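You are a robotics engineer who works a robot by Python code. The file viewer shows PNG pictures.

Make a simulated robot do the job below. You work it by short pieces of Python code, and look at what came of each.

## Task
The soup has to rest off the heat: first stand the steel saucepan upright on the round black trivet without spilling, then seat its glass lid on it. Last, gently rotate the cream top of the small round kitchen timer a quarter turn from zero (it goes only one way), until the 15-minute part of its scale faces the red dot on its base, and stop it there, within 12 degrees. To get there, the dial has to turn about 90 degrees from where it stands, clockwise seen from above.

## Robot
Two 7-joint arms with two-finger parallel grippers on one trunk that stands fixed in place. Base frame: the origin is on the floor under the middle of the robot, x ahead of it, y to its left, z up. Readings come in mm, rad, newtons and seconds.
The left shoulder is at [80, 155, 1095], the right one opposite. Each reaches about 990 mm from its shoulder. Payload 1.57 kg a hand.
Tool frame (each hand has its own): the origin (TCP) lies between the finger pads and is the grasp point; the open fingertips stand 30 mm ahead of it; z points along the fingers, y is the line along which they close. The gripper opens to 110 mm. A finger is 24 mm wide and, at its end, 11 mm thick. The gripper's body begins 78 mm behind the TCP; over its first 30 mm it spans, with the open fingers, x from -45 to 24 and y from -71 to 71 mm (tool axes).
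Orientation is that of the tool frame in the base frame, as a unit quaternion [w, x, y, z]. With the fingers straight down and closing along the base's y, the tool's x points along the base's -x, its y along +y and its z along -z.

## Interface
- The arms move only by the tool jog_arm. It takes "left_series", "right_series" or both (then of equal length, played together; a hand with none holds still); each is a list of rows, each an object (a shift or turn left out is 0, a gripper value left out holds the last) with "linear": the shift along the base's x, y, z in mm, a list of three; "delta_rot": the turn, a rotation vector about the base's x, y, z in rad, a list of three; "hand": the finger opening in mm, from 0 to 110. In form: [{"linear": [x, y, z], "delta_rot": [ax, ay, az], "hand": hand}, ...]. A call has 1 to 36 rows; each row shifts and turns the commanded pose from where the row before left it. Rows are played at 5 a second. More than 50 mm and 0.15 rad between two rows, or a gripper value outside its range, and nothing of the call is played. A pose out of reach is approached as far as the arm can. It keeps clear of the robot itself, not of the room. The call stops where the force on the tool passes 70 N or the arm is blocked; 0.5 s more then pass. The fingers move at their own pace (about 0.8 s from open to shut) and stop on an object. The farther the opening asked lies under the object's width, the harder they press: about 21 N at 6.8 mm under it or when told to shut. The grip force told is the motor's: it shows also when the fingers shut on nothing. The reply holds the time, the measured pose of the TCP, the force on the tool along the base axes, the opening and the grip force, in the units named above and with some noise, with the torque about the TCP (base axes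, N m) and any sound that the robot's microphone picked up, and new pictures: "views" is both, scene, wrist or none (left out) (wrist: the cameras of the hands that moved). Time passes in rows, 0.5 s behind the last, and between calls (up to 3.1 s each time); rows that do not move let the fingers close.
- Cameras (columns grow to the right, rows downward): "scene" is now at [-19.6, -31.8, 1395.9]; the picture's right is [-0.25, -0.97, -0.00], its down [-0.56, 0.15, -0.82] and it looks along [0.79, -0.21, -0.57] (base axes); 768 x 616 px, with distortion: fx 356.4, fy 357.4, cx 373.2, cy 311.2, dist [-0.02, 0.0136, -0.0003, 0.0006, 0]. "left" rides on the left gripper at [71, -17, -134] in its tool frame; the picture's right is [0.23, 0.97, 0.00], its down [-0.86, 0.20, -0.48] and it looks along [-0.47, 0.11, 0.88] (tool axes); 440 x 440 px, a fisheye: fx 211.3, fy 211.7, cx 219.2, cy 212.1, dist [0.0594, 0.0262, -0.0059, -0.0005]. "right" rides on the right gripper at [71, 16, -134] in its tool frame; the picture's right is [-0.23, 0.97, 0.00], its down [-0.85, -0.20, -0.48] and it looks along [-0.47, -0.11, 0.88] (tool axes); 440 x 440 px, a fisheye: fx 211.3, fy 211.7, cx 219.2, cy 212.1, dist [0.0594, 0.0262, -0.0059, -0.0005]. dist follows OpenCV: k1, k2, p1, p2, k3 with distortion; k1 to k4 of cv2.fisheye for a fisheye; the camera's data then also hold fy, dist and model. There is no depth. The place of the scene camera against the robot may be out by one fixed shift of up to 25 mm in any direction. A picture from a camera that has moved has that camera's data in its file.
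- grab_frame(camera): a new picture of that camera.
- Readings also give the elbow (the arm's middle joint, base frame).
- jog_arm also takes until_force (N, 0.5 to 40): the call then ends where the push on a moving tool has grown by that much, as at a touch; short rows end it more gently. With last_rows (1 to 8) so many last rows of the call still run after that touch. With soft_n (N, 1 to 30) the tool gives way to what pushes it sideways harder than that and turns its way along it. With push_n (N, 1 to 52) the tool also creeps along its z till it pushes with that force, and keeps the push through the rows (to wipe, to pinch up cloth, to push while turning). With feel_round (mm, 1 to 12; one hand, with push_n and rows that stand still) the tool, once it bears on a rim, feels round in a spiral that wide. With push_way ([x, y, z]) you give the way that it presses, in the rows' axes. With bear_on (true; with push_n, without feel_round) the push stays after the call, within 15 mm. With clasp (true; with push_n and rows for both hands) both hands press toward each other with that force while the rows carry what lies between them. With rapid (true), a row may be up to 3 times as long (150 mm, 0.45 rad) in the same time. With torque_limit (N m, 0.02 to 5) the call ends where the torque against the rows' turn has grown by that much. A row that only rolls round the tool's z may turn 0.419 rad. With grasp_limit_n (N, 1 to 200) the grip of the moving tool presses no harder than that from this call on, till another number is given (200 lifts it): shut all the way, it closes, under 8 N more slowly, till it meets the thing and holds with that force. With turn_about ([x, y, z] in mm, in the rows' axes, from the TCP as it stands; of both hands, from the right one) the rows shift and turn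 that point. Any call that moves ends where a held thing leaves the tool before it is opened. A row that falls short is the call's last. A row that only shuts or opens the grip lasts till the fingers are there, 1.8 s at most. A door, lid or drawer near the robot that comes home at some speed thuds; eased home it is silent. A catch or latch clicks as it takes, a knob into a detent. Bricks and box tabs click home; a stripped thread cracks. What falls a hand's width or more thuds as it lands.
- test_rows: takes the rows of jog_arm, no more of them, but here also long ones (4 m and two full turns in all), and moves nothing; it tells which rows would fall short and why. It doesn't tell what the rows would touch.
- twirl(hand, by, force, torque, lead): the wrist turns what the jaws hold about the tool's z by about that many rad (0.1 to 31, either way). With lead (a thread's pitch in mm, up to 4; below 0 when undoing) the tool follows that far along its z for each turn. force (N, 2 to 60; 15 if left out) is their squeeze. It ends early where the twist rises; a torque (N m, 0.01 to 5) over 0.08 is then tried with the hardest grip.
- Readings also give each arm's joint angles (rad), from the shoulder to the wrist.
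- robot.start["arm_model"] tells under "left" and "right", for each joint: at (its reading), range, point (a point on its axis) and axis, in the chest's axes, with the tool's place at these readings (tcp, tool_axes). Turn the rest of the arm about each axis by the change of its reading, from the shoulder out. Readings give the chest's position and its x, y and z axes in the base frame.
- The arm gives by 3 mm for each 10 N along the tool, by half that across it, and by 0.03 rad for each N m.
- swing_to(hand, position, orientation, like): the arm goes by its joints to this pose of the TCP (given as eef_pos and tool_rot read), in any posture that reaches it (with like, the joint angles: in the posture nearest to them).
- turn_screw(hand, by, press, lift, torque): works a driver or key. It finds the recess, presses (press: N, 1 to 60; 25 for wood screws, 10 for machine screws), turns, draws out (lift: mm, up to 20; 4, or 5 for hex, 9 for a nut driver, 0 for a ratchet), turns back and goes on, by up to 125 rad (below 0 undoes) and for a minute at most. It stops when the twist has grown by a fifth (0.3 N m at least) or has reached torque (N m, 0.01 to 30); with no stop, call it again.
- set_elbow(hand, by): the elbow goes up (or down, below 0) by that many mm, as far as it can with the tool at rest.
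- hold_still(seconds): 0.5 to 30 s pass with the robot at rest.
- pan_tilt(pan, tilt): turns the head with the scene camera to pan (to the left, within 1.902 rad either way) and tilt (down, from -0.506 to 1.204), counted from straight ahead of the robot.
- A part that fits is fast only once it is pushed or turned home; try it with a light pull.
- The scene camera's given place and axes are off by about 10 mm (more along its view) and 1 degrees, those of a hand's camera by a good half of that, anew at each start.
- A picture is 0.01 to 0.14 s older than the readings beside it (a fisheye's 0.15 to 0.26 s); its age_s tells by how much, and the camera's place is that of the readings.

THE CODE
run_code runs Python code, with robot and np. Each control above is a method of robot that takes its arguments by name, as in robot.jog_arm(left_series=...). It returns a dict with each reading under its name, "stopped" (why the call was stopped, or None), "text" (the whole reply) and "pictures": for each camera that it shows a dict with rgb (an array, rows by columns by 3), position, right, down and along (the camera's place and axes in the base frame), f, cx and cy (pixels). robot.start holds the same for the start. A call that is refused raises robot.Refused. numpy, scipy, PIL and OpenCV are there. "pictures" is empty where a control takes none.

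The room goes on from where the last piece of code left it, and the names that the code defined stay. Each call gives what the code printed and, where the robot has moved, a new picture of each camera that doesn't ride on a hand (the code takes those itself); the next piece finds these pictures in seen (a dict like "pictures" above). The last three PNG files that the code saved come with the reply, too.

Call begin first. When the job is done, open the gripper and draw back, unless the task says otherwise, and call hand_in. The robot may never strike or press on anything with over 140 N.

Request:
begin()

```text
The code runs in /workdir/runs/start0.
time: 0.0
left_eef_pos: [513.2, -20.0, 1240.9]
left_tool_rot: [0.0, -0.001, 1.0, -0.001]
left_ft_force: [0.2, 0.1, -0.6]
left_ft_torque: [-0.02, 0.01, -0.02]
left_opening: 110.0
left_finger_force: 0.0
left_joint angles: [-0.468, 0.264, 0.04, 1.45, -0.152, 1.506, 0.522]
left_elbow: [203.1, 150.0, 1468.6]
right_eef_pos: [377.8, -411.8, 1232.6]
right_tool_rot: [-0.001, 0.0, 1.0, -0.001]
right_ft_force: [-0.3, 0.1, 0.0]
right_ft_torque: [0.02, 0.03, 0.0]
right_opening: 110.0
right_finger_force: 0.0
right_joint angles: [0.555, -0.091, -0.017, 1.705, -0.136, 1.44, -0.562]
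right_elbow: [81.3, -221.0, 1484.4]
chest position: [83.7, -0.8, 1095.1]
chest axes: [[1.0, 0.0, -0.0024], [0.0, 1.0, 0.0008], [0.0024, -0.0008, 1.0]]
head pan, tilt: [-0.257, 0.609]
at 0 s; pictures: scene
```

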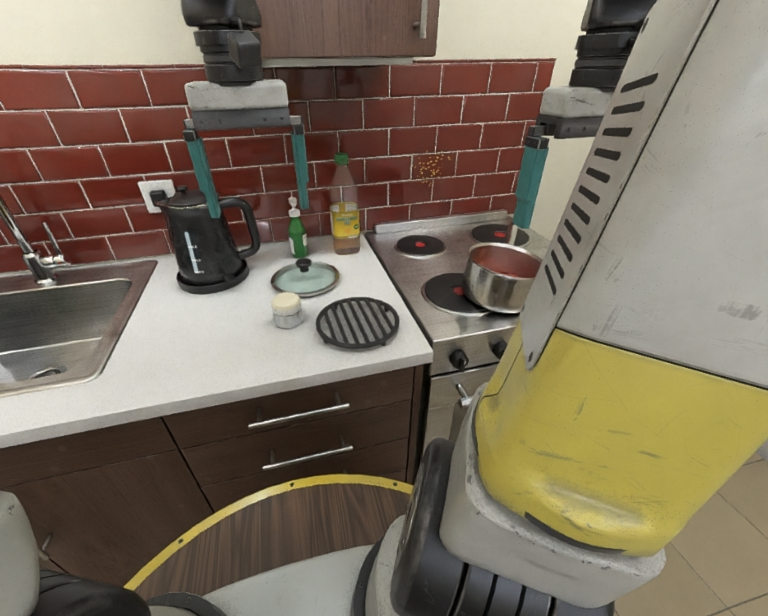

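```python
import numpy as np, cv2, json
from PIL import Image
s=robot.start
for k,v in s.items():
    if k not in('pictures','text'): print(k, v)
print({k:(v if k!='rgb' else v.shape) for k,v in s['pictures']['scene'].items()})
L=robot.grab_frame(camera='left'); R=robot.grab_frame(camera='right')
print(L['text'])
print({k:(v if k!='rgb' else v.shape) for k,v in L['pictures']['left'].items()})
def save(p,name,scale=2,box=None):
    im=Image.fromarray(p['rgb'] if isinstance(p,dict) else p)
    if box: im=im.crop(box)
    im=im.resize((int(im.width*scale),int(im.height*scale)),Image.LANCZOS)
    im.save(name)
save(L['pictures']['left'],'l.png');save(R['pictures']['right'],'r.png')
save(s['pictures']['scene'],'s.png',4,(250,170,570,370))
```

```text
stopped None
time 0.0
left_eef_pos [513.2, -20.0, 1240.9]
left_tool_rot [0.0, -0.001, 1.0, -0.001]
left_ft_force [0.2, 0.1, -0.6]
left_ft_torque [-0.02, 0.01, -0.02]
left_opening 110.0
left_finger_force 0.0
left_joint angles [-0.468, 0.264, 0.04, 1.45, -0.152, 1.506, 0.522]
left_elbow [203.1, 150.0, 1468.6]
right_eef_pos [377.8, -411.8, 1232.6]
right_tool_rot [-0.001, 0.0, 1.0, -0.001]
right_ft_force [-0.3, 0.1, 0.0]
right_ft_torque [0.02, 0.03, 0.0]
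right_opening 110.0
right_finger_force 0.0
right_joint angles [0.555, -0.091, -0.017, 1.705, -0.136, 1.44, -0.562]
right_elbow [81.3, -221.0, 1484.4]
chest position [83.7, -0.8, 1095.1]
chest axes [[1.0, 0.0, -0.0024], [0.0, 1.0, 0.0008], [0.0024, -0.0008, 1.0]]
head pan, tilt [-0.257, 0.609]
arm_model {'left': {'at': [-0.46757, 0.26267, 0.03962, 1.44967, -0.15115, 1.50692, 0.52168], 'range': [[-2.25147, 2.25147], [-1.46608, 2.05949], [-2.56563, 2.56563], [0.03491, 2.56563], [-2.86234, 2.86234], [-2.00713, 2.00713], [-3.00197, 3.00197]], 'point': [[-2.3, 131.8, -147.9], [-2.6, 155.8, 0.2], [24.4, 160.4, 114.6], [119.9, 151.7, 374.7], [221.1, 100.1, 406.1], [425.8, -17.5, 391.8], [426.0, -17.5, 321.8]], 'axis': [[-0.0024, 0.1601, 0.9871], [0.451, 0.8812, -0.1418], [-0.2295, -0.039, -0.9725], [0.4849, 0.8618, -0.149], [-0.8654, 0.4974, 0.0601], [0.4984, 0.867, 0.0013], [-0.0039, 0.0008, 1.0]], 'slides': [False, False, False, False, False, False, False], 'tcp': [426.7, -17.7, 148.8], 'tool_axes': [[-1.0, 0.0, -0.0039], [0.0, 1.0, -0.0008], [0.0039, -0.0008, -1.0]]}, 'right': {'at': [0.55571, -0.09006, -0.01798, 1.70519, -0.13631, 1.4392, -0.56182], 'range': [[-2.25147, 2.25147], [-1.46608, 2.05949], [-2.56563, 2.56563], [0.03491, 2.56563], [-2.86234, 2.86234], [-2.00713, 2.00713], [-3.00197, 3.00197]], 'point': [[-2.3, -130.4, -147.7], [-2.6, -154.2, 0.4], [-11.9, -167.2, 117.0], [-1.3, -218.8, 389.2], [93.4, -284.7, 412.8], [291.9, -409.6, 382.6], [292.2, -409.7, 312.6]], 'axis': [[0.0024, 0.1585, -0.9873], [0.5273, 0.8388, 0.136], [-0.0788, -0.111, 0.9907], [0.5424, 0.829, 0.1361], [0.8394, -0.5283, -0.1276], [0.5328, 0.8462, 0.0014], [0.0038, -0.0008, -1.0]], 'slides': [False, False, False, False, False, False, False], 'tcp': [292.9, -409.8, 139.6], 'tool_axes': [[-1.0,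 0.0001, -0.0038], [0.0001, 1.0, -0.0008], [0.0038, -0.0008, -1.0]]}}
{'position': array([ -19.6,  -31.8, 1395.9]), 'right': array([-2.534e-01, -9.673e-01, -1.000e-04]), 'down': array([-0.5559,  0.1458, -0.8184]), 'along': array([ 0.7917, -0.2073, -0.5747]), 'f': 356.4, 'cx': 373.2, 'cy': 311.2, 'fy': 357.4, 'dist': array([-0.02  ,  0.0136, -0.0003,  0.0006,  0.    ]), 'model': 'radial', 'age_s': 0.032, 'rgb': (616, 768, 3)}
taken
{'position': array([ 441.3,  -35.9, 1374.7]), 'right': array([-2.275e-01,  9.737e-01, -8.000e-04]), 'down': array([0.8553, 0.2003, 0.4777]), 'along': array([ 0.4654,  0.108 , -0.8785]), 'f': 211.3, 'cx': 219.2, 'cy': 212.1, 'fy': 211.7, 'dist': array([ 0.0594,  0.0262, -0.0059, -0.0005]), 'model': 'fisheye', 'age_s': 0.207, 'rgb': (440, 440, 3)}
at 0 s; pictures: l.png, r.png, s.png
```

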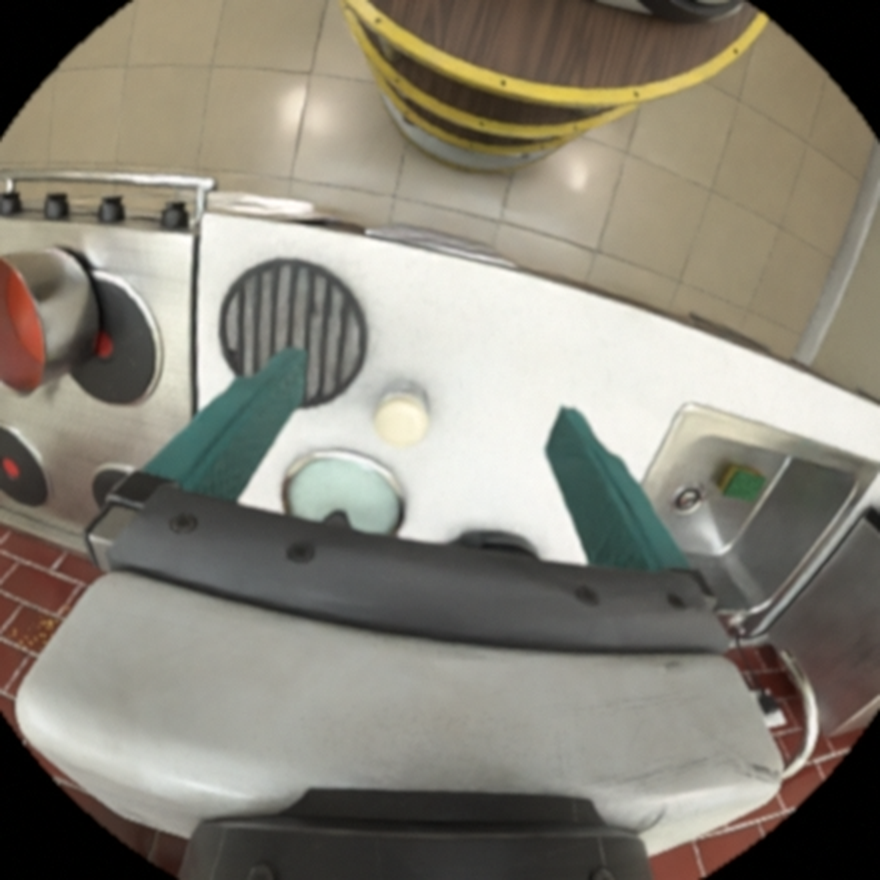

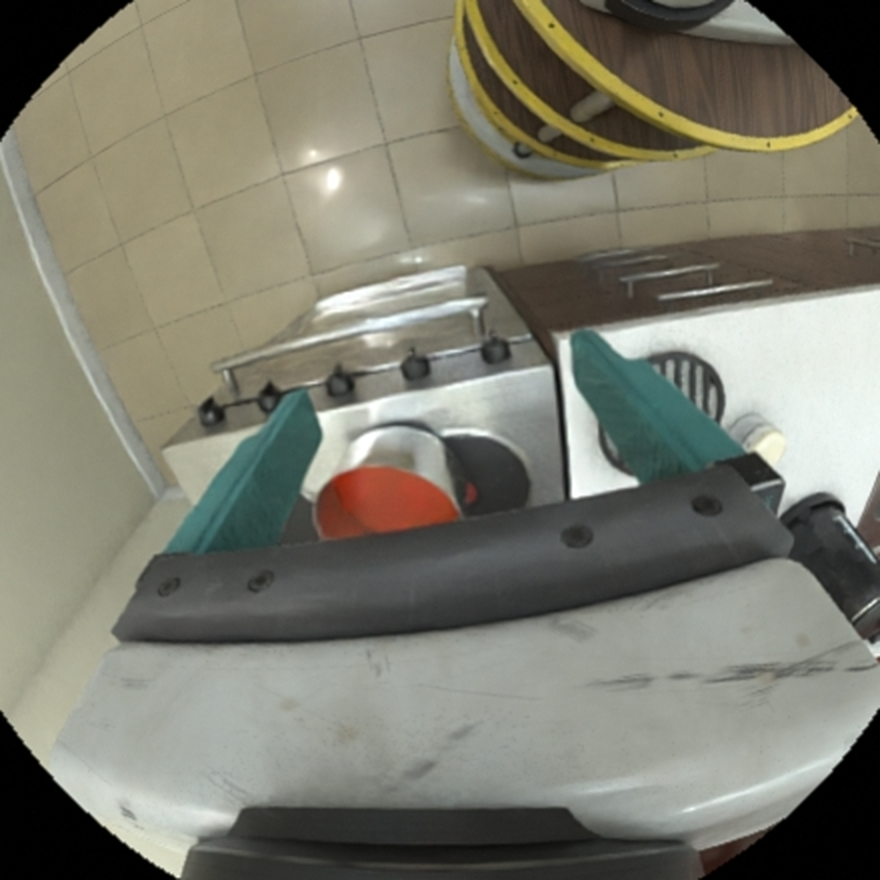

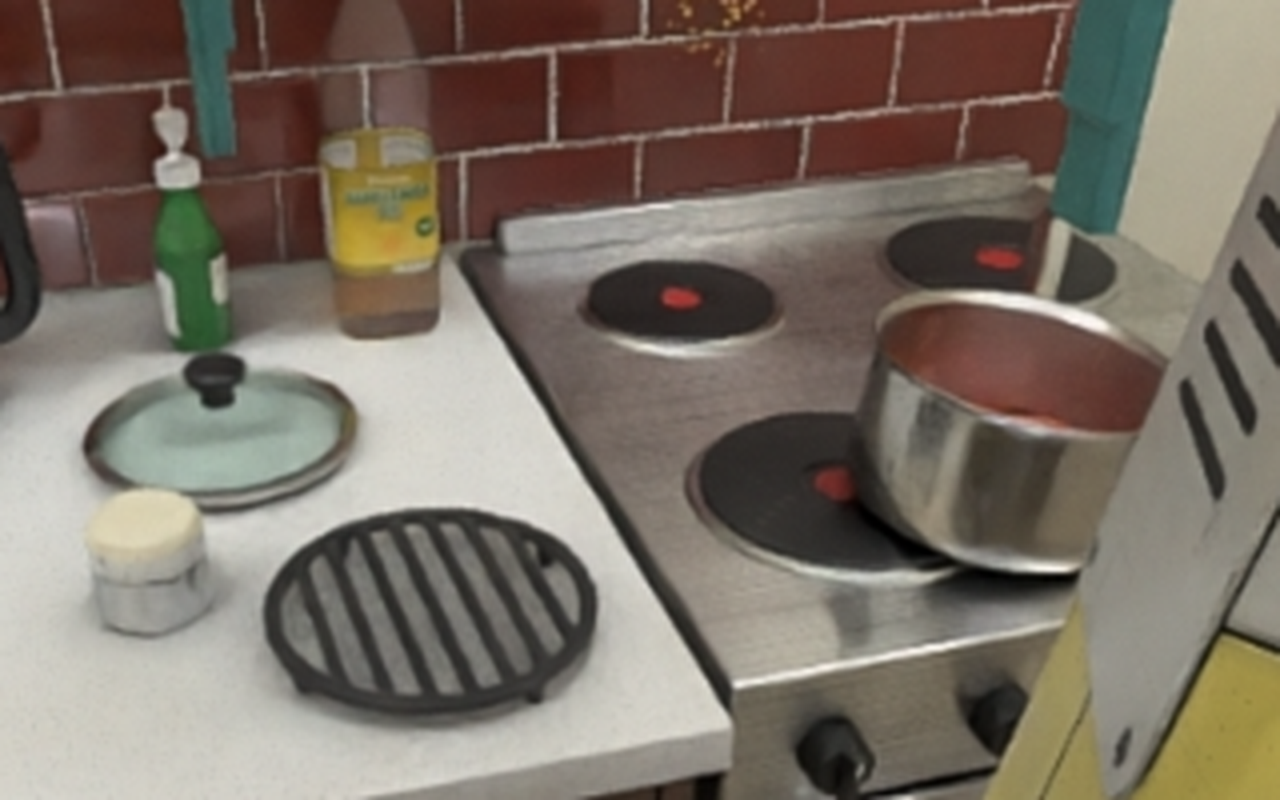

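```python
from scipy.spatial.transform import Rotation as Rot
from scipy.optimize import least_squares
def K(p): return np.array([[p['f'],0,p['cx']],[0,p['fy'],p['cy']],[0,0,1.]])
def ray(p,u,v):
    pt=np.array([[[u,v]]],float)
    if p['model']=='fisheye': x=cv2.fisheye.undistortPoints(pt,K(p),np.array(p['dist'],float))[0,0]
    else: x=cv2.undistortPoints(pt,K(p),np.array(p['dist'],float))[0,0]
    d=x[0]*np.array(p['right'])+x[1]*np.array(p['down'])+np.array(p['along'])
    return np.array(p['position'],float),d/np.linalg.norm(d)
def onz(p,u,v,z):
    o,d=ray(p,u,v); return o+d*(z-o[2])/d[2]
def proj(p,P):
    P=np.atleast_2d(np.array(P,float))-p['position']
    C=np.stack([P@p['right'],P@p['down'],P@p['along']],1)
    if p['model']=='fisheye':
        r=np.hypot(C[:,0],C[:,1]); th=np.arctan2(r,C[:,2]); k=p['dist']
        td=th*(1+k[0]*th**2+k[1]*th**4+k[2]*th**6+k[3]*th**8)
        sc=td/np.maximum(r,1e-9)
        return np.stack([p['f']*C[:,0]*sc+p['cx'],p['fy']*C[:,1]*sc+p['cy']],1)
    return cv2.projectPoints(C,np.zeros(3),np.zeros(3),K(p),np.array(p['dist'],float))[0][:,0]
def tri(obs):
    A=np.zeros((3,3));b=np.zeros(3);rs=[]
    for p,u,v in obs:
        o,d=ray(p,u,v);M=np.eye(3)-np.outer(d,d);A+=M;b+=M@o;rs.append((o,M))
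    X=np.linalg.solve(A,b)
    return X,[round(float(np.linalg.norm(M@(X-o))),1) for o,M in rs]
S0=s['pictures']['scene'];L0=L['pictures']['left'];R0=R['pictures']['right']
np.set_printoptions(precision=1,suppress=True)
print('trivet',tri([(S0,357.6,322.3),(L0,147,166)]))
print('timer top',tri([(S0,286,300.5),(L0,201,211),(R0,385,224)]))
print('burner dot',tri([(S0,459,291),(L0,52,172),(R0,235,246)]))
print('counter corner',tri([(S0,432,351),(L0,102,105),(R0,278,166)]))
print('knob',tri([(S0,303.7,262.5),(L0,169,261)]))
```

```text
trivet (array([ 602.1, -162.7,  922.2]), [4.1, 4.1])
timer top (array([661.8, -18.3, 964.7]), [6.3, 7.6, 3.2])
burner dot (array([ 659.9, -433.3,  922.2]), [2.2, 4.3, 6.3])
counter corner (array([ 476.9, -291.8,  908.7]), [6.8, 6.9, 11.7])
knob (array([822.5, -73.2, 971.6]), [6.3, 6.3])
at 0 s; pictures: none, as the robot has not moved
```

```python
state={'left':None,'right':None}
def upd(r):
    global last
    last=r
    return r
def pose(h,r=None):
    r=r or last
    q=r[h+'_tool_rot']; return np.array(r[h+'_eef_pos'],float),Rot.from_quat([q[1],q[2],q[3],q[0]])
last=s
def rows_to(p0,R0_,p1,R1,hand=None,step=30,astep=0.1,n=None,ease=False):
    dp=np.array(p1,float)-p0; rv=(R1*R0_.inv()).as_rotvec()
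    if n is None: n=max(1,int(np.ceil(max(np.linalg.norm(dp)/step,np.linalg.norm(rv)/astep))))
    t=np.linspace(0,1,n+1)
    if ease: t=t-np.sin(2*np.pi*t)/(2*np.pi)
    out=[]
    for w in np.diff(t):
        row={'linear':(dp*w).tolist(),'delta_rot':(rv*w).tolist()}
        if hand is not None: row['hand']=hand
        out.append(row)
    return out
def brief(r,h):
    p,R_=pose(h,r)
    print(h,'t',r['time'],'pos',p,'q',r[h+'_tool_rot'],'F',r[h+'_ft_force'],'T',r[h+'_ft_torque'],'open',r[h+'_opening'],'grip',r[h+'_finger_force'],'stop',r['stopped'], [ (k,r[k]) for k in r if 'sound' in k])
def go(h,p1=None,R1=None,hand=None,step=30,astep=0.1,n=None,ease=False,views='none',d=None,**kw):
    p0,R0_=pose(h)
    if d is not None: p1=p0+np.array(d,float)
    if p1 is None: p1=p0
    if R1 is None: R1=R0_
    rows=rows_to(p0,R0_,p1,R1,hand,step,astep,n,ease)
    r=upd(robot.jog_arm(**{h+'_series':rows},views=views,**kw)); brief(r,h); return r
DOWN=Rot.from_quat([0,1,0,0])
def frame(c):
    return robot.grab_frame(camera=c)['pictures'][c]
r=go('right',[540,-480,1230],DOWN)
print(r['text'])
R1p=frame('right'); save(R1p,'r.png')
```

```text
right t 1.9 pos [ 540.6 -482.1 1225. ] q [-0.001, 0.0, 1.0, 0.0] F [-1.0, -0.2, -1.2] T [0.02, -0.01, 0.0] open 110.0 grip 0.1 stop None []
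time: 1.9
left_eef_pos: [511.9, -19.6, 1241.0]
left_tool_rot: [-0.001, -0.001, 1.0, 0.0]
left_ft_force: [-0.2, -0.2, 0.1]
left_ft_torque: [0.0, -0.01, 0.01]
left_opening: 110.0
left_finger_force: 0.1
left_joint angles: [-0.469, 0.26, 0.04, 1.452, -0.152, 1.506, 0.524]
left_elbow: [203.1, 150.0, 1468.6]
right_eef_pos: [540.6, -482.1, 1225.0]
right_tool_rot: [-0.001, 0.0, 1.0, 0.0]
right_ft_force: [-1.0, -0.2, -1.2]
right_ft_torque: [0.02, -0.01, 0.0]
right_opening: 110.0
right_finger_force: 0.1
right_joint angles: [0.515, 0.386, -0.007, 1.082, -0.134, 1.593, -0.529]
right_elbow: [240.4, -301.3, 1426.7]
right joints allow a turn about the tool's z of: [4.189, -2.618]
chest position: [84.2, -1.1, 1095.1]
chest axes: [[1.0, 0.0, -0.0028], [0.0, 1.0, 0.001], [0.0028, -0.001, 1.0]]
head pan, tilt: [-0.257, 0.609]
at 2 s; pictures: scene, r.png
```

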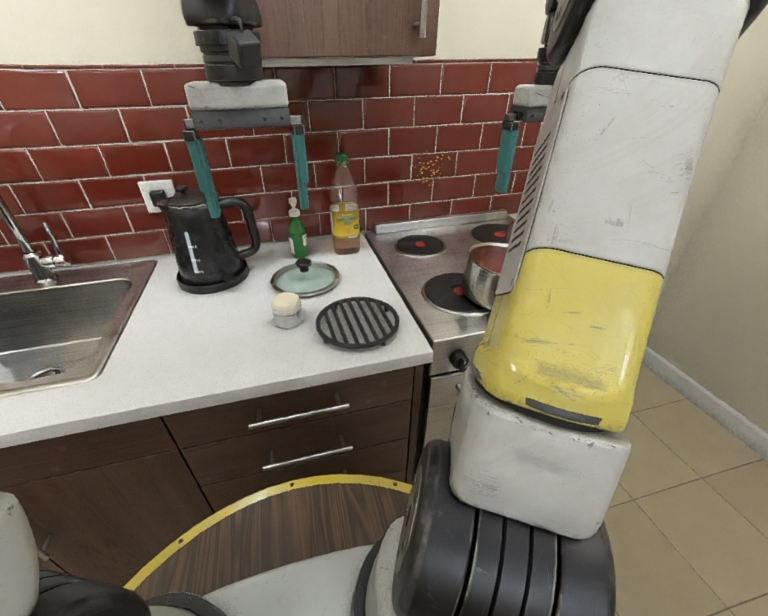

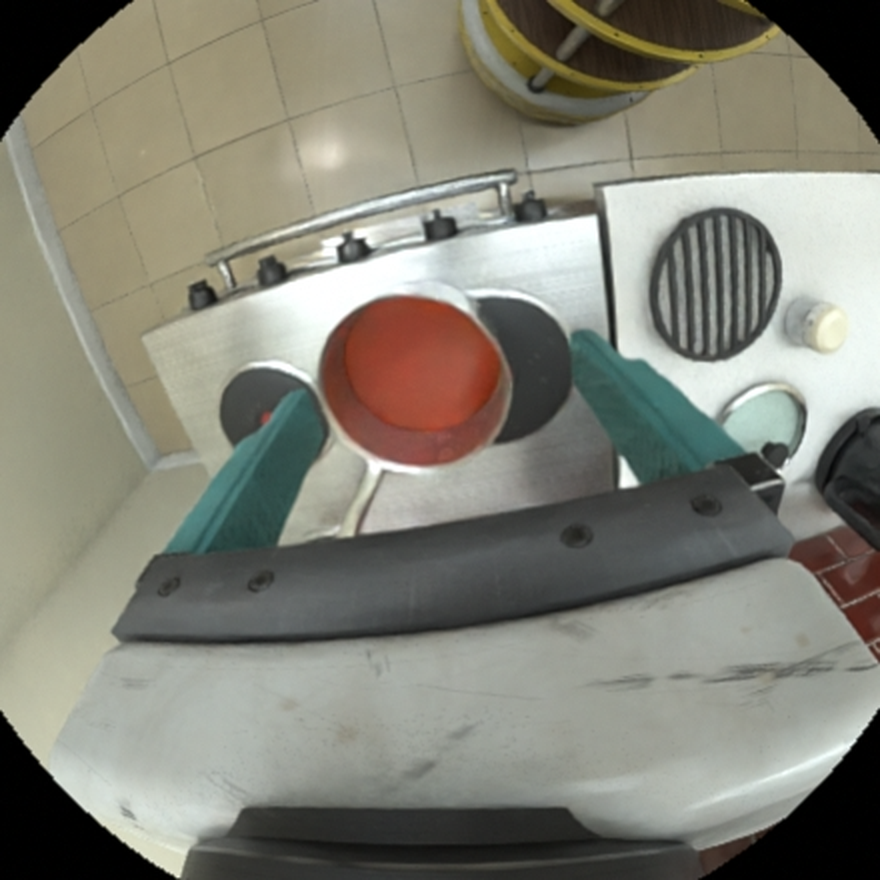

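```python
def RY(deg): return Rot.from_euler('y',deg,degrees=True)
def RZ(deg): return Rot.from_euler('z',deg,degrees=True)
def RX(deg): return Rot.from_euler('x',deg,degrees=True)
r=go('right',[660,-560,1220],RY(-25)*DOWN)
robot.hold_still(seconds=0.5)
R2p=frame('right'); save(R2p,'r.png')
```

```text
right t 3.4 pos [ 662.6 -558.4 1224.7] q [0.214, 0.0, 0.977, 0.002] F [0.5, 1.0, -0.9] T [-0.01, 0.02, -0.01] open 110.0 grip 0.1 stop None []
at 4 s; pictures: scene, r.png
```

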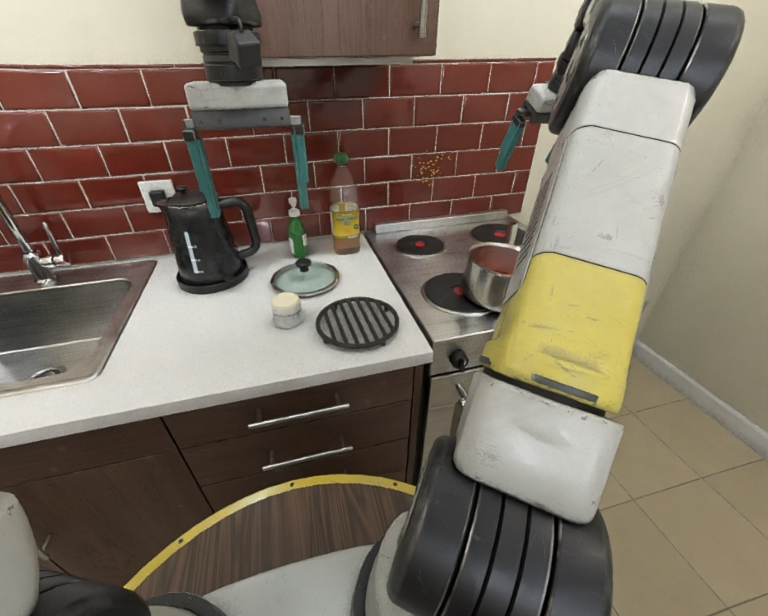

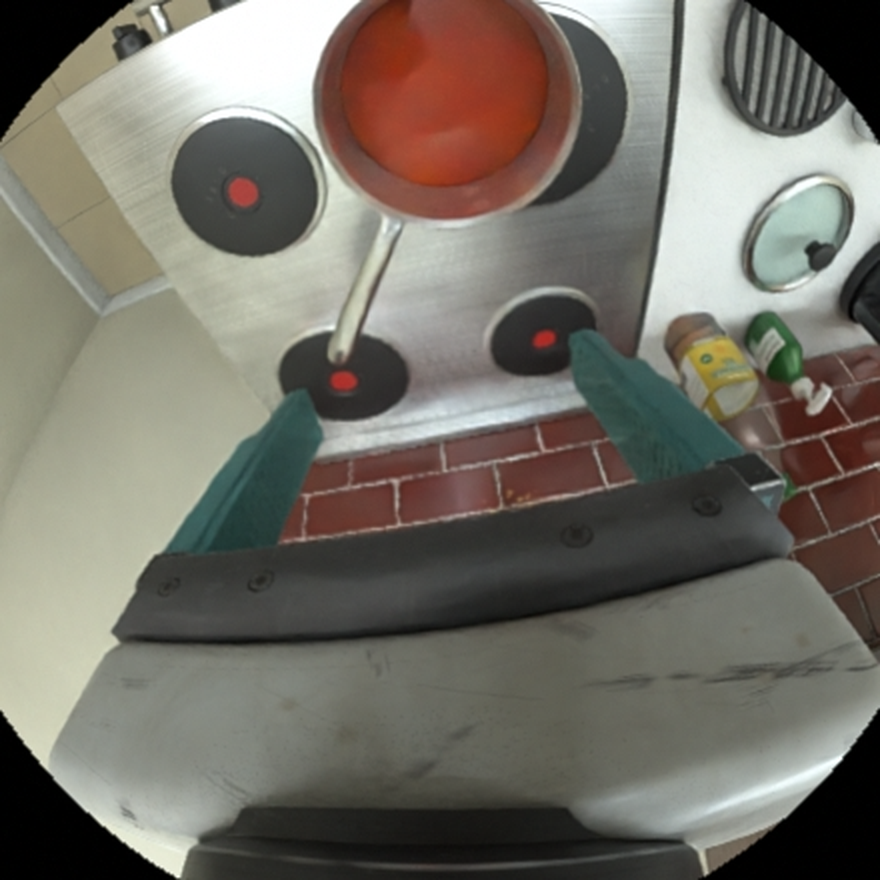

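```python
def still(t=0.5):
    return upd(robot.hold_still(seconds=t))
brief(still(),'right')
r=go('right',[660,-690,1170],RZ(-20)*RY(-10)*DOWN)
brief(still(),'right')
R3p=frame('right'); save(R3p,'r.png')
save(R2p,'r2.png',4,(130,0,330,200))
```

```text
right t 4.4 pos [ 662.4 -558.6 1224.8] q [0.216, -0.001, 0.976, 0.001] F [0.1, -0.2, 0.7] T [0.02, -0.03, 0.04] open 110.0 grip 0.1 stop None []
right t 5.6 pos [ 658.6 -605.6 1205.1] q [0.174, 0.061, 0.983, -0.003] F [-0.7, 0.7, -0.4] T [0.01, 0.0, -0.02] open 110.0 grip 0.0 stop None []
right t 6.1 pos [ 658.5 -605.5 1205.3] q [0.174, 0.061, 0.983, -0.003] F [0.2, -0.4, 1.0] T [0.0, -0.01, -0.01] open 110.0 grip 0.1 stop None []
at 6 s; pictures: scene, r.png, r2.png
```

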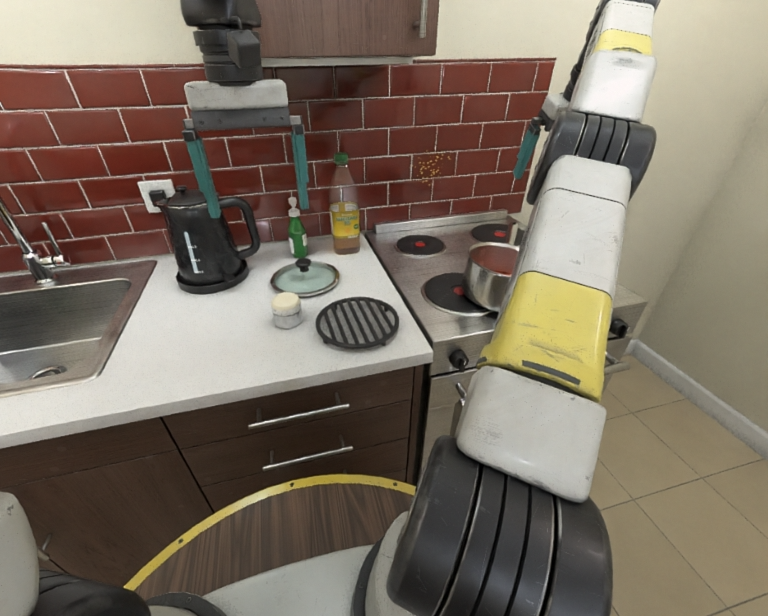

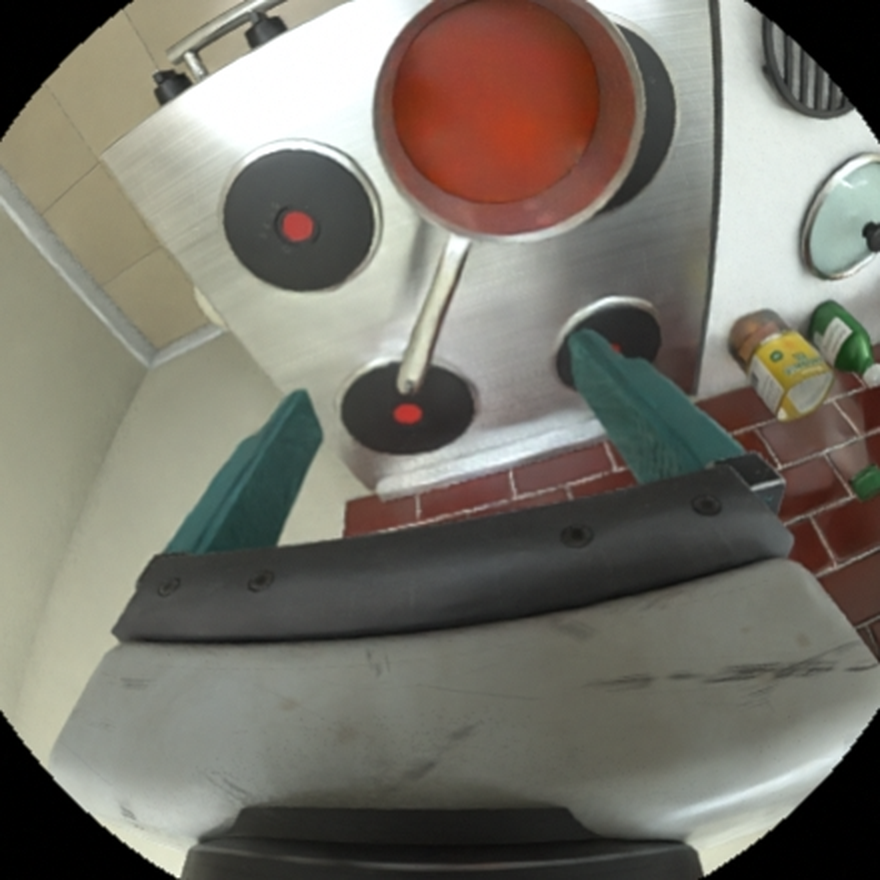

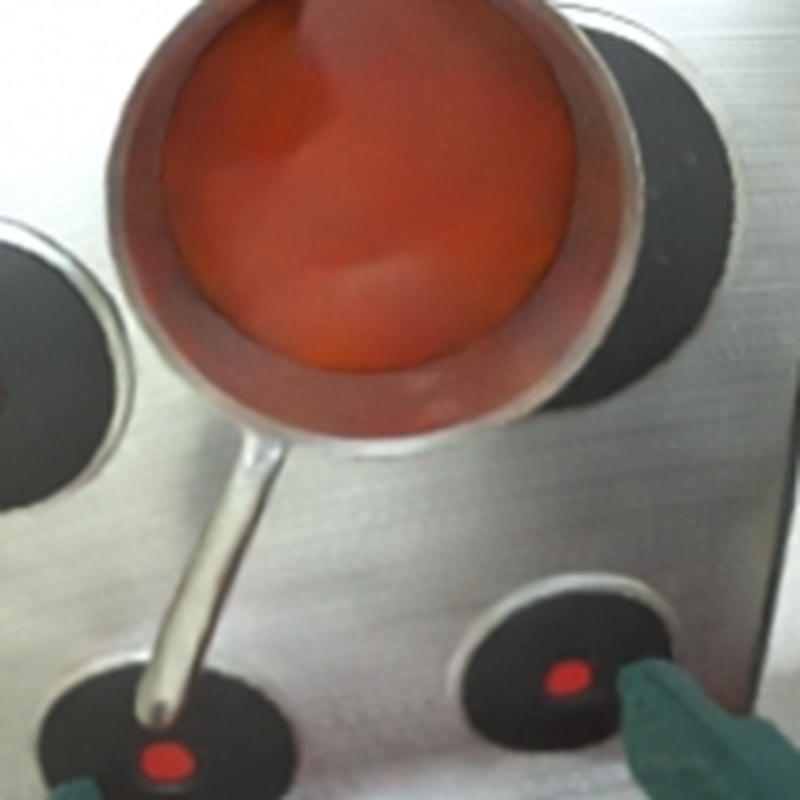

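```python
print(r['text'])
def fitcircle(obs,x0,fix=None):
    # obs: list of (pic, [(u,v)...]); horizontal circle
    def res(x):
        x=x.copy()
        if fix:
            for k,v in fix.items(): x[k]=v
        out=[]
        for p,pts in obs:
            for u,v in pts:
                P=onz(p,u,v,x[2]); out.append(np.hypot(P[0]-x[0],P[1]-x[1])-x[3])
        return np.array(out)
    o=least_squares(res,np.array(x0,float)); return o.x,res(o.x)
h=lambda pts:[((u+0.5)/2-0.5,(v+0.5)/2-0.5) for u,v in pts]
def cz(pts,sc,box): return [((u+0.5)/sc-0.5+box[0],(v+0.5)/sc-0.5+box[1]) for u,v in pts]
rim1=h([(318,372),(345,318),(410,292),(480,318),(512,385),(490,440),(420,472),(350,440)])
rim2=cz([(107,190),(135,85),(190,5),(560,5),(625,100),(643,200),(610,330),(520,420),(380,455),(240,425),(140,320)],4,(130,0))
rim3=h([(374,110),(395,40),(600,10),(645,115),(610,200),(520,242),(430,218),(390,170)])
rimS=cz([(876,325),(920,294),(980,289),(1060,302),(1130,332),(1100,437),(1020,428),(940,398),(890,365)],4,(250,170))
print(fitcircle([(R1p,rim1),(R2p,rim2),(R3p,rim3)],[630,-510,1020,85]))
print(fitcircle([(R1p,rim1),(R2p,rim2),(R3p,rim3),(S0,rimS)],[630,-510,1020,85]))
print('tip',tri([(R2p,*cz([(158,712)],4,(130,0))[0]),(R3p,*h([(409,385)])[0])]))
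print('root',tri([(R2p,*cz([(265,440)],4,(130,0))[0]),(R3p,*h([(459,240)])[0]),(R1p,*h([(376,466)])[0])]))
print('back right dot',tri([(R2p,*h([(343,381)])[0]),(R3p,*h([(408,413)])[0]),(S0,*cz([(998,258)],4,(250,170))[0])]))
print('front right dot',tri([(R2p,*h([(243,192)])[0]),(R3p,*h([(297,226)])[0]),(R1p,*h([(268,419)])[0])]))
print('back left dot',tri([(R2p,*h([(544,339)])[0]),(L0,*h([(10,467)])[0]),(S0,*cz([(680,298)],4,(250,170))[0])]))
```

```text
time: 5.6
left_eef_pos: [512.3, -19.7, 1240.8]
left_tool_rot: [-0.001, -0.001, 1.0, 0.0]
left_ft_force: [0.1, 0.7, 0.1]
left_ft_torque: [0.01, 0.02, 0.04]
left_opening: 110.0
left_finger_force: 0.0
left_joint angles: [-0.468, 0.26, 0.04, 1.454, -0.152, 1.506, 0.524]
left_elbow: [202.1, 151.5, 1468.3]
right_eef_pos: [658.6, -605.6, 1205.1]
right_tool_rot: [0.174, 0.061, 0.983, -0.003]
right_ft_force: [-0.7, 0.7, -0.4]
right_ft_torque: [0.01, 0.0, -0.02]
right_opening: 110.0
right_finger_force: 0.0
right_joint angles: [0.661, 0.876, 0.014, 0.248, 0.059, 1.627, -0.545]
right_elbow: [337.4, -386.9, 1282.6]
right hand out of reach, approached as far as the arm can: row 2 (row 2: the arm is stretched; short by 7.0 mm and 0.017 rad)
right joints allow a turn about the tool's z of: [3.491, -2.443]
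chest position: [84.6, -2.0, 1095.5]
chest axes: [[1.0, 0.0, -0.0033], [0.0, 1.0, 0.0014], [0.0033, -0.0014, 1.0]]
head pan, tilt: [-0.257, 0.609]
(array([ 611.2, -518.1, 1018.8,   87.1]), array([ 1.1,  1.3,  0.6, -1.7, -2.3, -2.9, -1.5, -6.4,  1.4,  1. ,  1.8,
       -1.1, -1.2, -0.7,  1.9,  2.2, -0.9,  0.6, -0. ,  0.6, -0.4, -1.8,
        2.8,  5. ,  1.3,  0. , -0.6]))
(array([ 610.6, -517.3, 1026.1,   85.9]), array([  1.2,   2.6,   2.4,  -0.5,  -2.8,  -5.1,  -4.5,  -8.2,   2.1,
         1.9,   2.5,  -2.2,  -3. ,  -3.1,  -0.8,  -0.4,  -2.5,   0. ,
         0.3,   2.1,   0.8,  -3.9,  -0.6,   1.8,  -0.2,   0.5,   0.6,
         7.5,  12.7,   9.2,  -1.2, -11.8,   3.8,   1.3,  -3.1,   0.8]))
tip (array([ 792.9, -662. , 1023.3]), [0.6, 0.6])
root (array([ 682.3, -577.8, 1012.7]), [1.4, 1.3, 0.2])
back right dot (array([ 917. , -705.8,  935.7]), [6.3, 4.1, 10.4])
front right dot (array([ 646.8, -713.1,  926. ]), [2.3, 3.6, 5.8])
back left dot (array([ 793.6, -445.2, 1039. ]), [32.8, 59.7, 83.0])
at 6 s; pictures: none, as the robot has not moved
```

```python
soup2=cz([(162,190),(185,80),(245,5),(520,10),(570,100),(575,200),(520,310),(400,371),(300,362),(200,295)],4,(130,0))
soup3=h([(393,100),(420,30),(570,25),(599,105),(570,170),(495,204),(420,170)])
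soup1=h([(345,362),(370,312),(420,297),(480,325),(502,370),(475,415),(425,431),(370,412)])
print(fitcircle([(R1p,soup1),(R2p,soup2),(R3p,soup3)],[611,-518,970,80]))
def go(h,p1=None,R1=None,hand=None,step=30,astep=0.1,n=None,ease=False,views='none',d=None,settle=True,**kw):
    p0,R0_=pose(h)
    if d is not None: p1=p0+np.array(d,float)
    if p1 is None: p1=p0
    if R1 is None: R1=R0_
    rows=rows_to(p0,R0_,p1,R1,hand,step,astep,n,ease)
    r=upd(robot.jog_arm(**{h+'_series':rows},views=views,**kw))
    for l in r['text'].split('\n'):
        if not any(l.startswith(x) for x in('time','left_','right_','chest','head','right joints allow','left joints allow')): print('  !',l)
    if settle:
        st=r['stopped']; 
        if st: brief(r,h)
        r2=still(); brief(r2,h)
    else: brief(r,h)
    return r
RH=RZ(-38)*RY(-20)*DOWN
go('right',[690,-580,1130],RH)
R4p=frame('right'); save(R4p,'r.png')
```

```text
(array([ 608.8, -515. ,  968.3,   76.4]), array([-0.9, -2.7, -5.9, -4.6,  4.2, -0.3, -5.2, -3.9,  1.5,  1.4,  2.3,
        4.9,  1.9,  0.3,  0.4, -0.1, -0.3,  1.8,  1.7,  0.9, -1.1, -0.7,
        0.3,  2.6,  1.8]))
right t 9.1 pos [ 689.  -575.9 1130.6] q [0.162, 0.318, 0.932, -0.057] F [0.0, 0.0, 0.4] T [0.01, 0.0, 0.01] open 110.0 grip 0.1 stop None []
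at 9 s; pictures: scene, r.png
```

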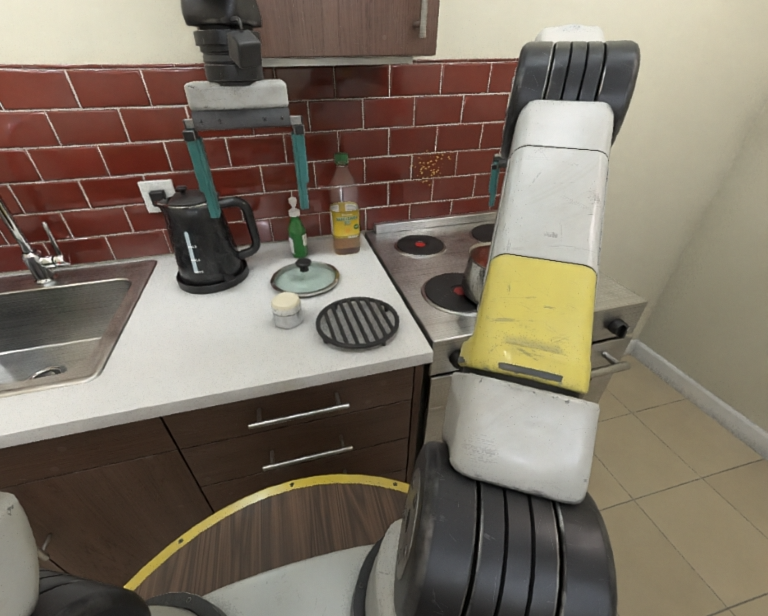

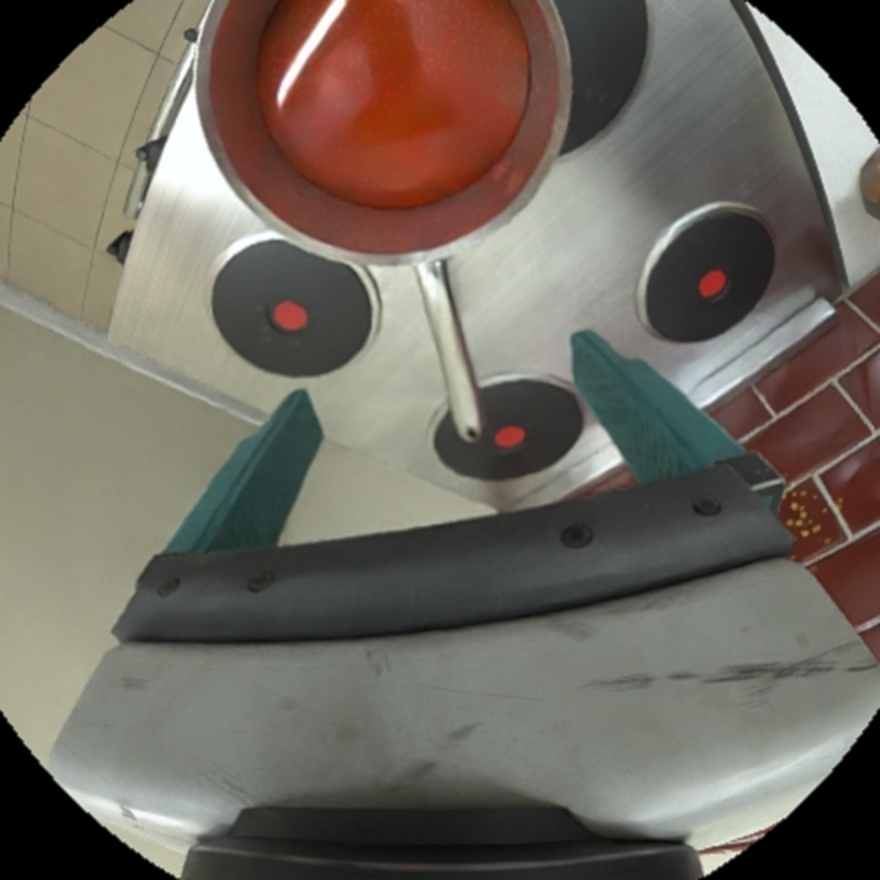

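```python
go('left',[600,-120,1150],RZ(-30)*RY(-5)*DOWN)
L1=frame('left'); save(L1,'l1.png')
go('left',[630,-310,1080],RZ(-70)*RY(-35)*DOWN)
L2=frame('left'); save(L2,'l2.png'); save(L2,'l2z.png',5,(120,80,320,240))
```

```text
left t 11.9 pos [ 598.5 -118.9 1152.7] q [0.043, 0.258, 0.965, -0.01] F [-0.1, 0.8, -0.9] T [-0.01, 0.01, 0.0] open 110.0 grip 0.0 stop None []
left t 15.3 pos [ 629.9 -308.2 1078.4] q [0.245, 0.55, 0.779, -0.174] F [-0.5, -0.2, -0.4] T [-0.03, 0.02, -0.02] open 110.0 grip 0.1 stop None []
at 15 s; pictures: scene, l1.png, l2.png, l2z.png
```

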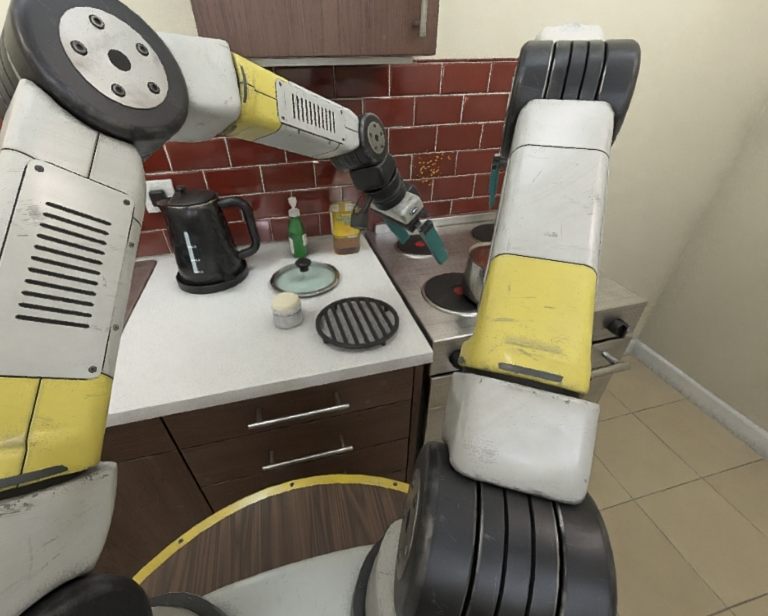

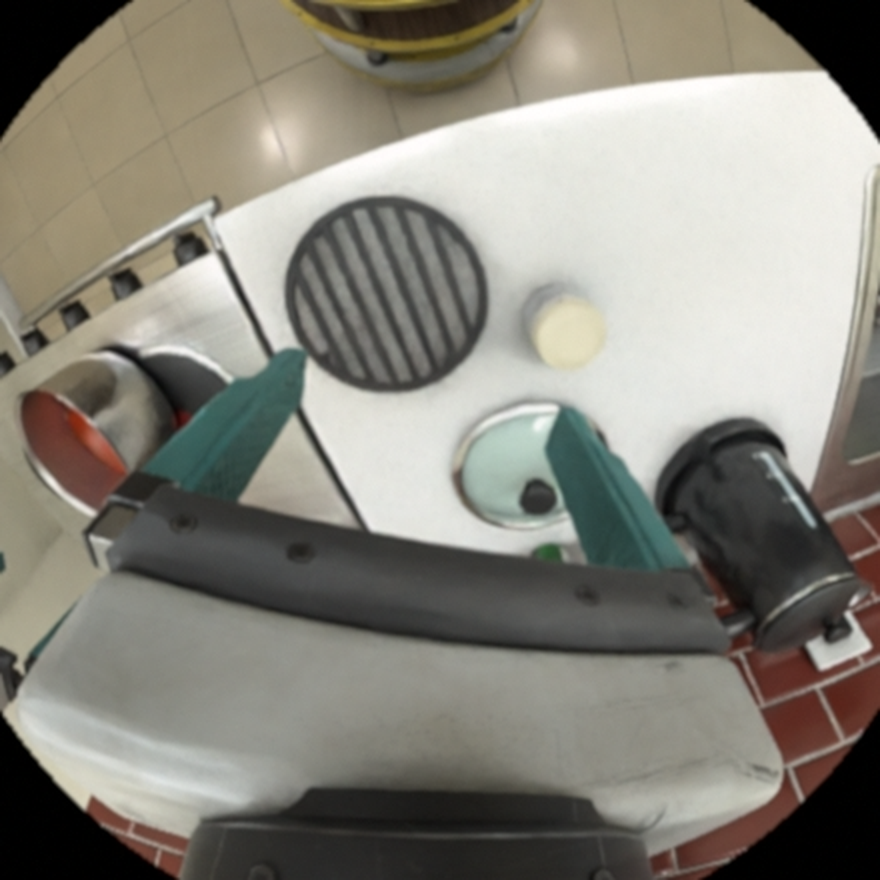

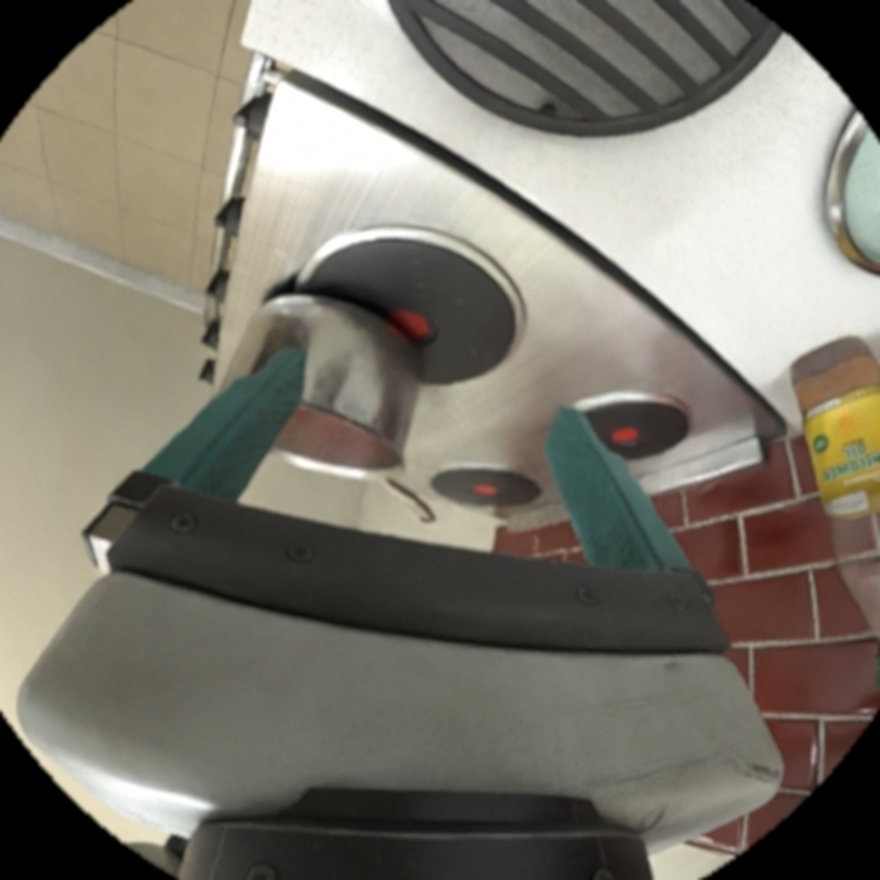

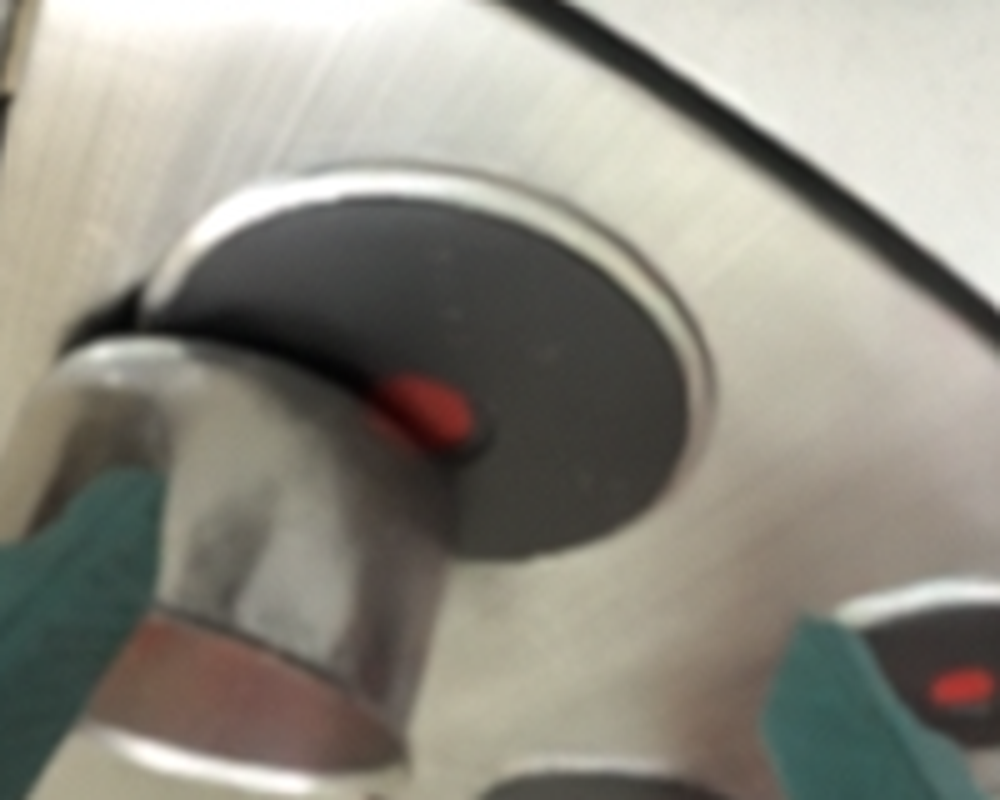

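```python
def redc(p,u,v,w=10):
    im=p['rgb'].astype(float); u=int(round(u));v=int(round(v))
    u0=max(u-w,0);v0=max(v-w,0)
    c=im[v0:v+w+1,u0:u+w+1]; m=c[...,0]-np.maximum(c[...,1],c[...,2])
    m=np.clip(m-0.4*m.max(),0,None); m=np.minimum(m,0.5*m.max())
    yy,xx=np.mgrid[0:c.shape[0],0:c.shape[1]]
    return (u0+(m*xx).sum()/m.sum(),v0+(m*yy).sum()/m.sum())
pics={'S0':('scene',S0),'L0':('left',L0),'L1':('left',L1),'L2':('left',L2),'R0':('right',R0),'R1':('right',R1p),'R2':('right',R2p),'R3':('right',R3p),'R4':('right',R4p)}
H=lambda u,v:((u+0.5)/2-0.5,(v+0.5)/2-0.5)
feat={
'BR':{'S0':redc(S0,499,234,7),'R2':redc(R2p,*H(343,381)),'R3':redc(R3p,*H(408,413)),'R4':redc(R4p,*H(510,436)),'L2':redc(L2,*H(485,489))},
'FR':{'R2':redc(R2p,*H(243,192)),'R3':redc(R3p,*H(297,226)),'R4':redc(R4p,*H(290,316),12)},
'BL':{'S0':redc(S0,420,244,7),'R2':redc(R2p,*H(544,339)),'R4':redc(R4p,*H(712,283)),'L2':redc(L2,*H(625,435))},
'tip':{'R2':cz([(158,712)],4,(130,0))[0],'R3':H(409,387),'R4':H(472,434)},
'corner':{'L0':H(204,210),'L1':H(214,220),'L2':H(241,45),'R0':H(556,333),'R1':H(602,186),'S0':(432,351)},
}
for k,f in feat.items():
    print(k,tri([(pics[n][1],*uv) for n,uv in f.items()]))
# trivet outer edge by darkness along radial lines
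from scipy.ndimage import map_coordinates
def edgepts(p,C,Rr,span=12,angs=range(0,360,10),sign=1,thr=8):
    g=p['rgb'].astype(float).mean(2); out=[]
    for a in angs:
        rr=np.linspace(Rr-span,Rr+span,81); e=np.array([np.cos(np.radians(a)),np.sin(np.radians(a)),0])
        uv=proj(p,np.array(C)+rr[:,None]*e)
        if uv.min()<2 or uv[:,0].max()>g.shape[1]-3 or uv[:,1].max()>g.shape[0]-3: continue
        val=map_coordinates(g,[uv[:,1],uv[:,0]],order=3); d=sign*np.gradient(val); i=np.argmax(d)
        if 3<i<77 and d[i]>thr/10: out.append(tuple(uv[i]))
    return out
def overlay(p,name,pts=(),curves=(),scale=3,box=None):
    im=Image.fromarray(p['rgb']); 
    if box is None: box=(0,0,im.width,im.height)
    im=im.crop(box); im=np.array(im.resize((int(im.width*scale),int(im.height*scale)),Image.LANCZOS))
    T=lambda u,v:(int(round((u+0.5-box[0])*scale-0.5)),int(round((v+0.5-box[1])*scale-0.5)))
    for u,v in pts: cv2.circle(im,T(u,v),2,(0,255,0),-1)
    for c in curves:
        uv=proj(p,c); cv2.polylines(im,[np.array([T(*x) for x in uv],np.int32)],False,(0,120,255),1,cv2.LINE_AA)
    Image.fromarray(im).save(name); return im
def circ(C,Rr,n=90):
    a=np.linspace(0,2*np.pi,n); return np.array(C,float)+Rr*np.stack([np.cos(a),np.sin(a),0*a],1)
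tv={}
ims=[]
for n in ['L1','R1','S0']:
    p=pics[n][1]; tv[n]=edgepts(p,[602,-163,922],92,16)
    c=proj(p,[602,-163,922])[0].astype(int)
    ims.append(overlay(p,'t.png',tv[n],[circ([602,-163,922],92)],4,(c[0]-60,c[1]-60,c[0]+60,c[1]+60)))
Image.fromarray(np.hstack(ims)).save('t.png')
```

```text
BR (array([ 923.2, -708.3,  930. ]), [9.7, 7.0, 4.6, 3.4, 4.1])
FR (array([ 653.2, -717.6,  910.2]), [1.3, 1.1, 0.2])
BL (array([ 930. , -439.3,  926. ]), [10.7, 6.5, 2.3, 3.5])
tip (array([ 811.7, -669.3, 1004. ]), [2.5, 1.0, 1.6])
corner (array([ 478. , -294.8,  910.2]), [4.6, 6.3, 7.1, 12.6, 4.8, 8.3])
at 15 s; pictures: t.png
```

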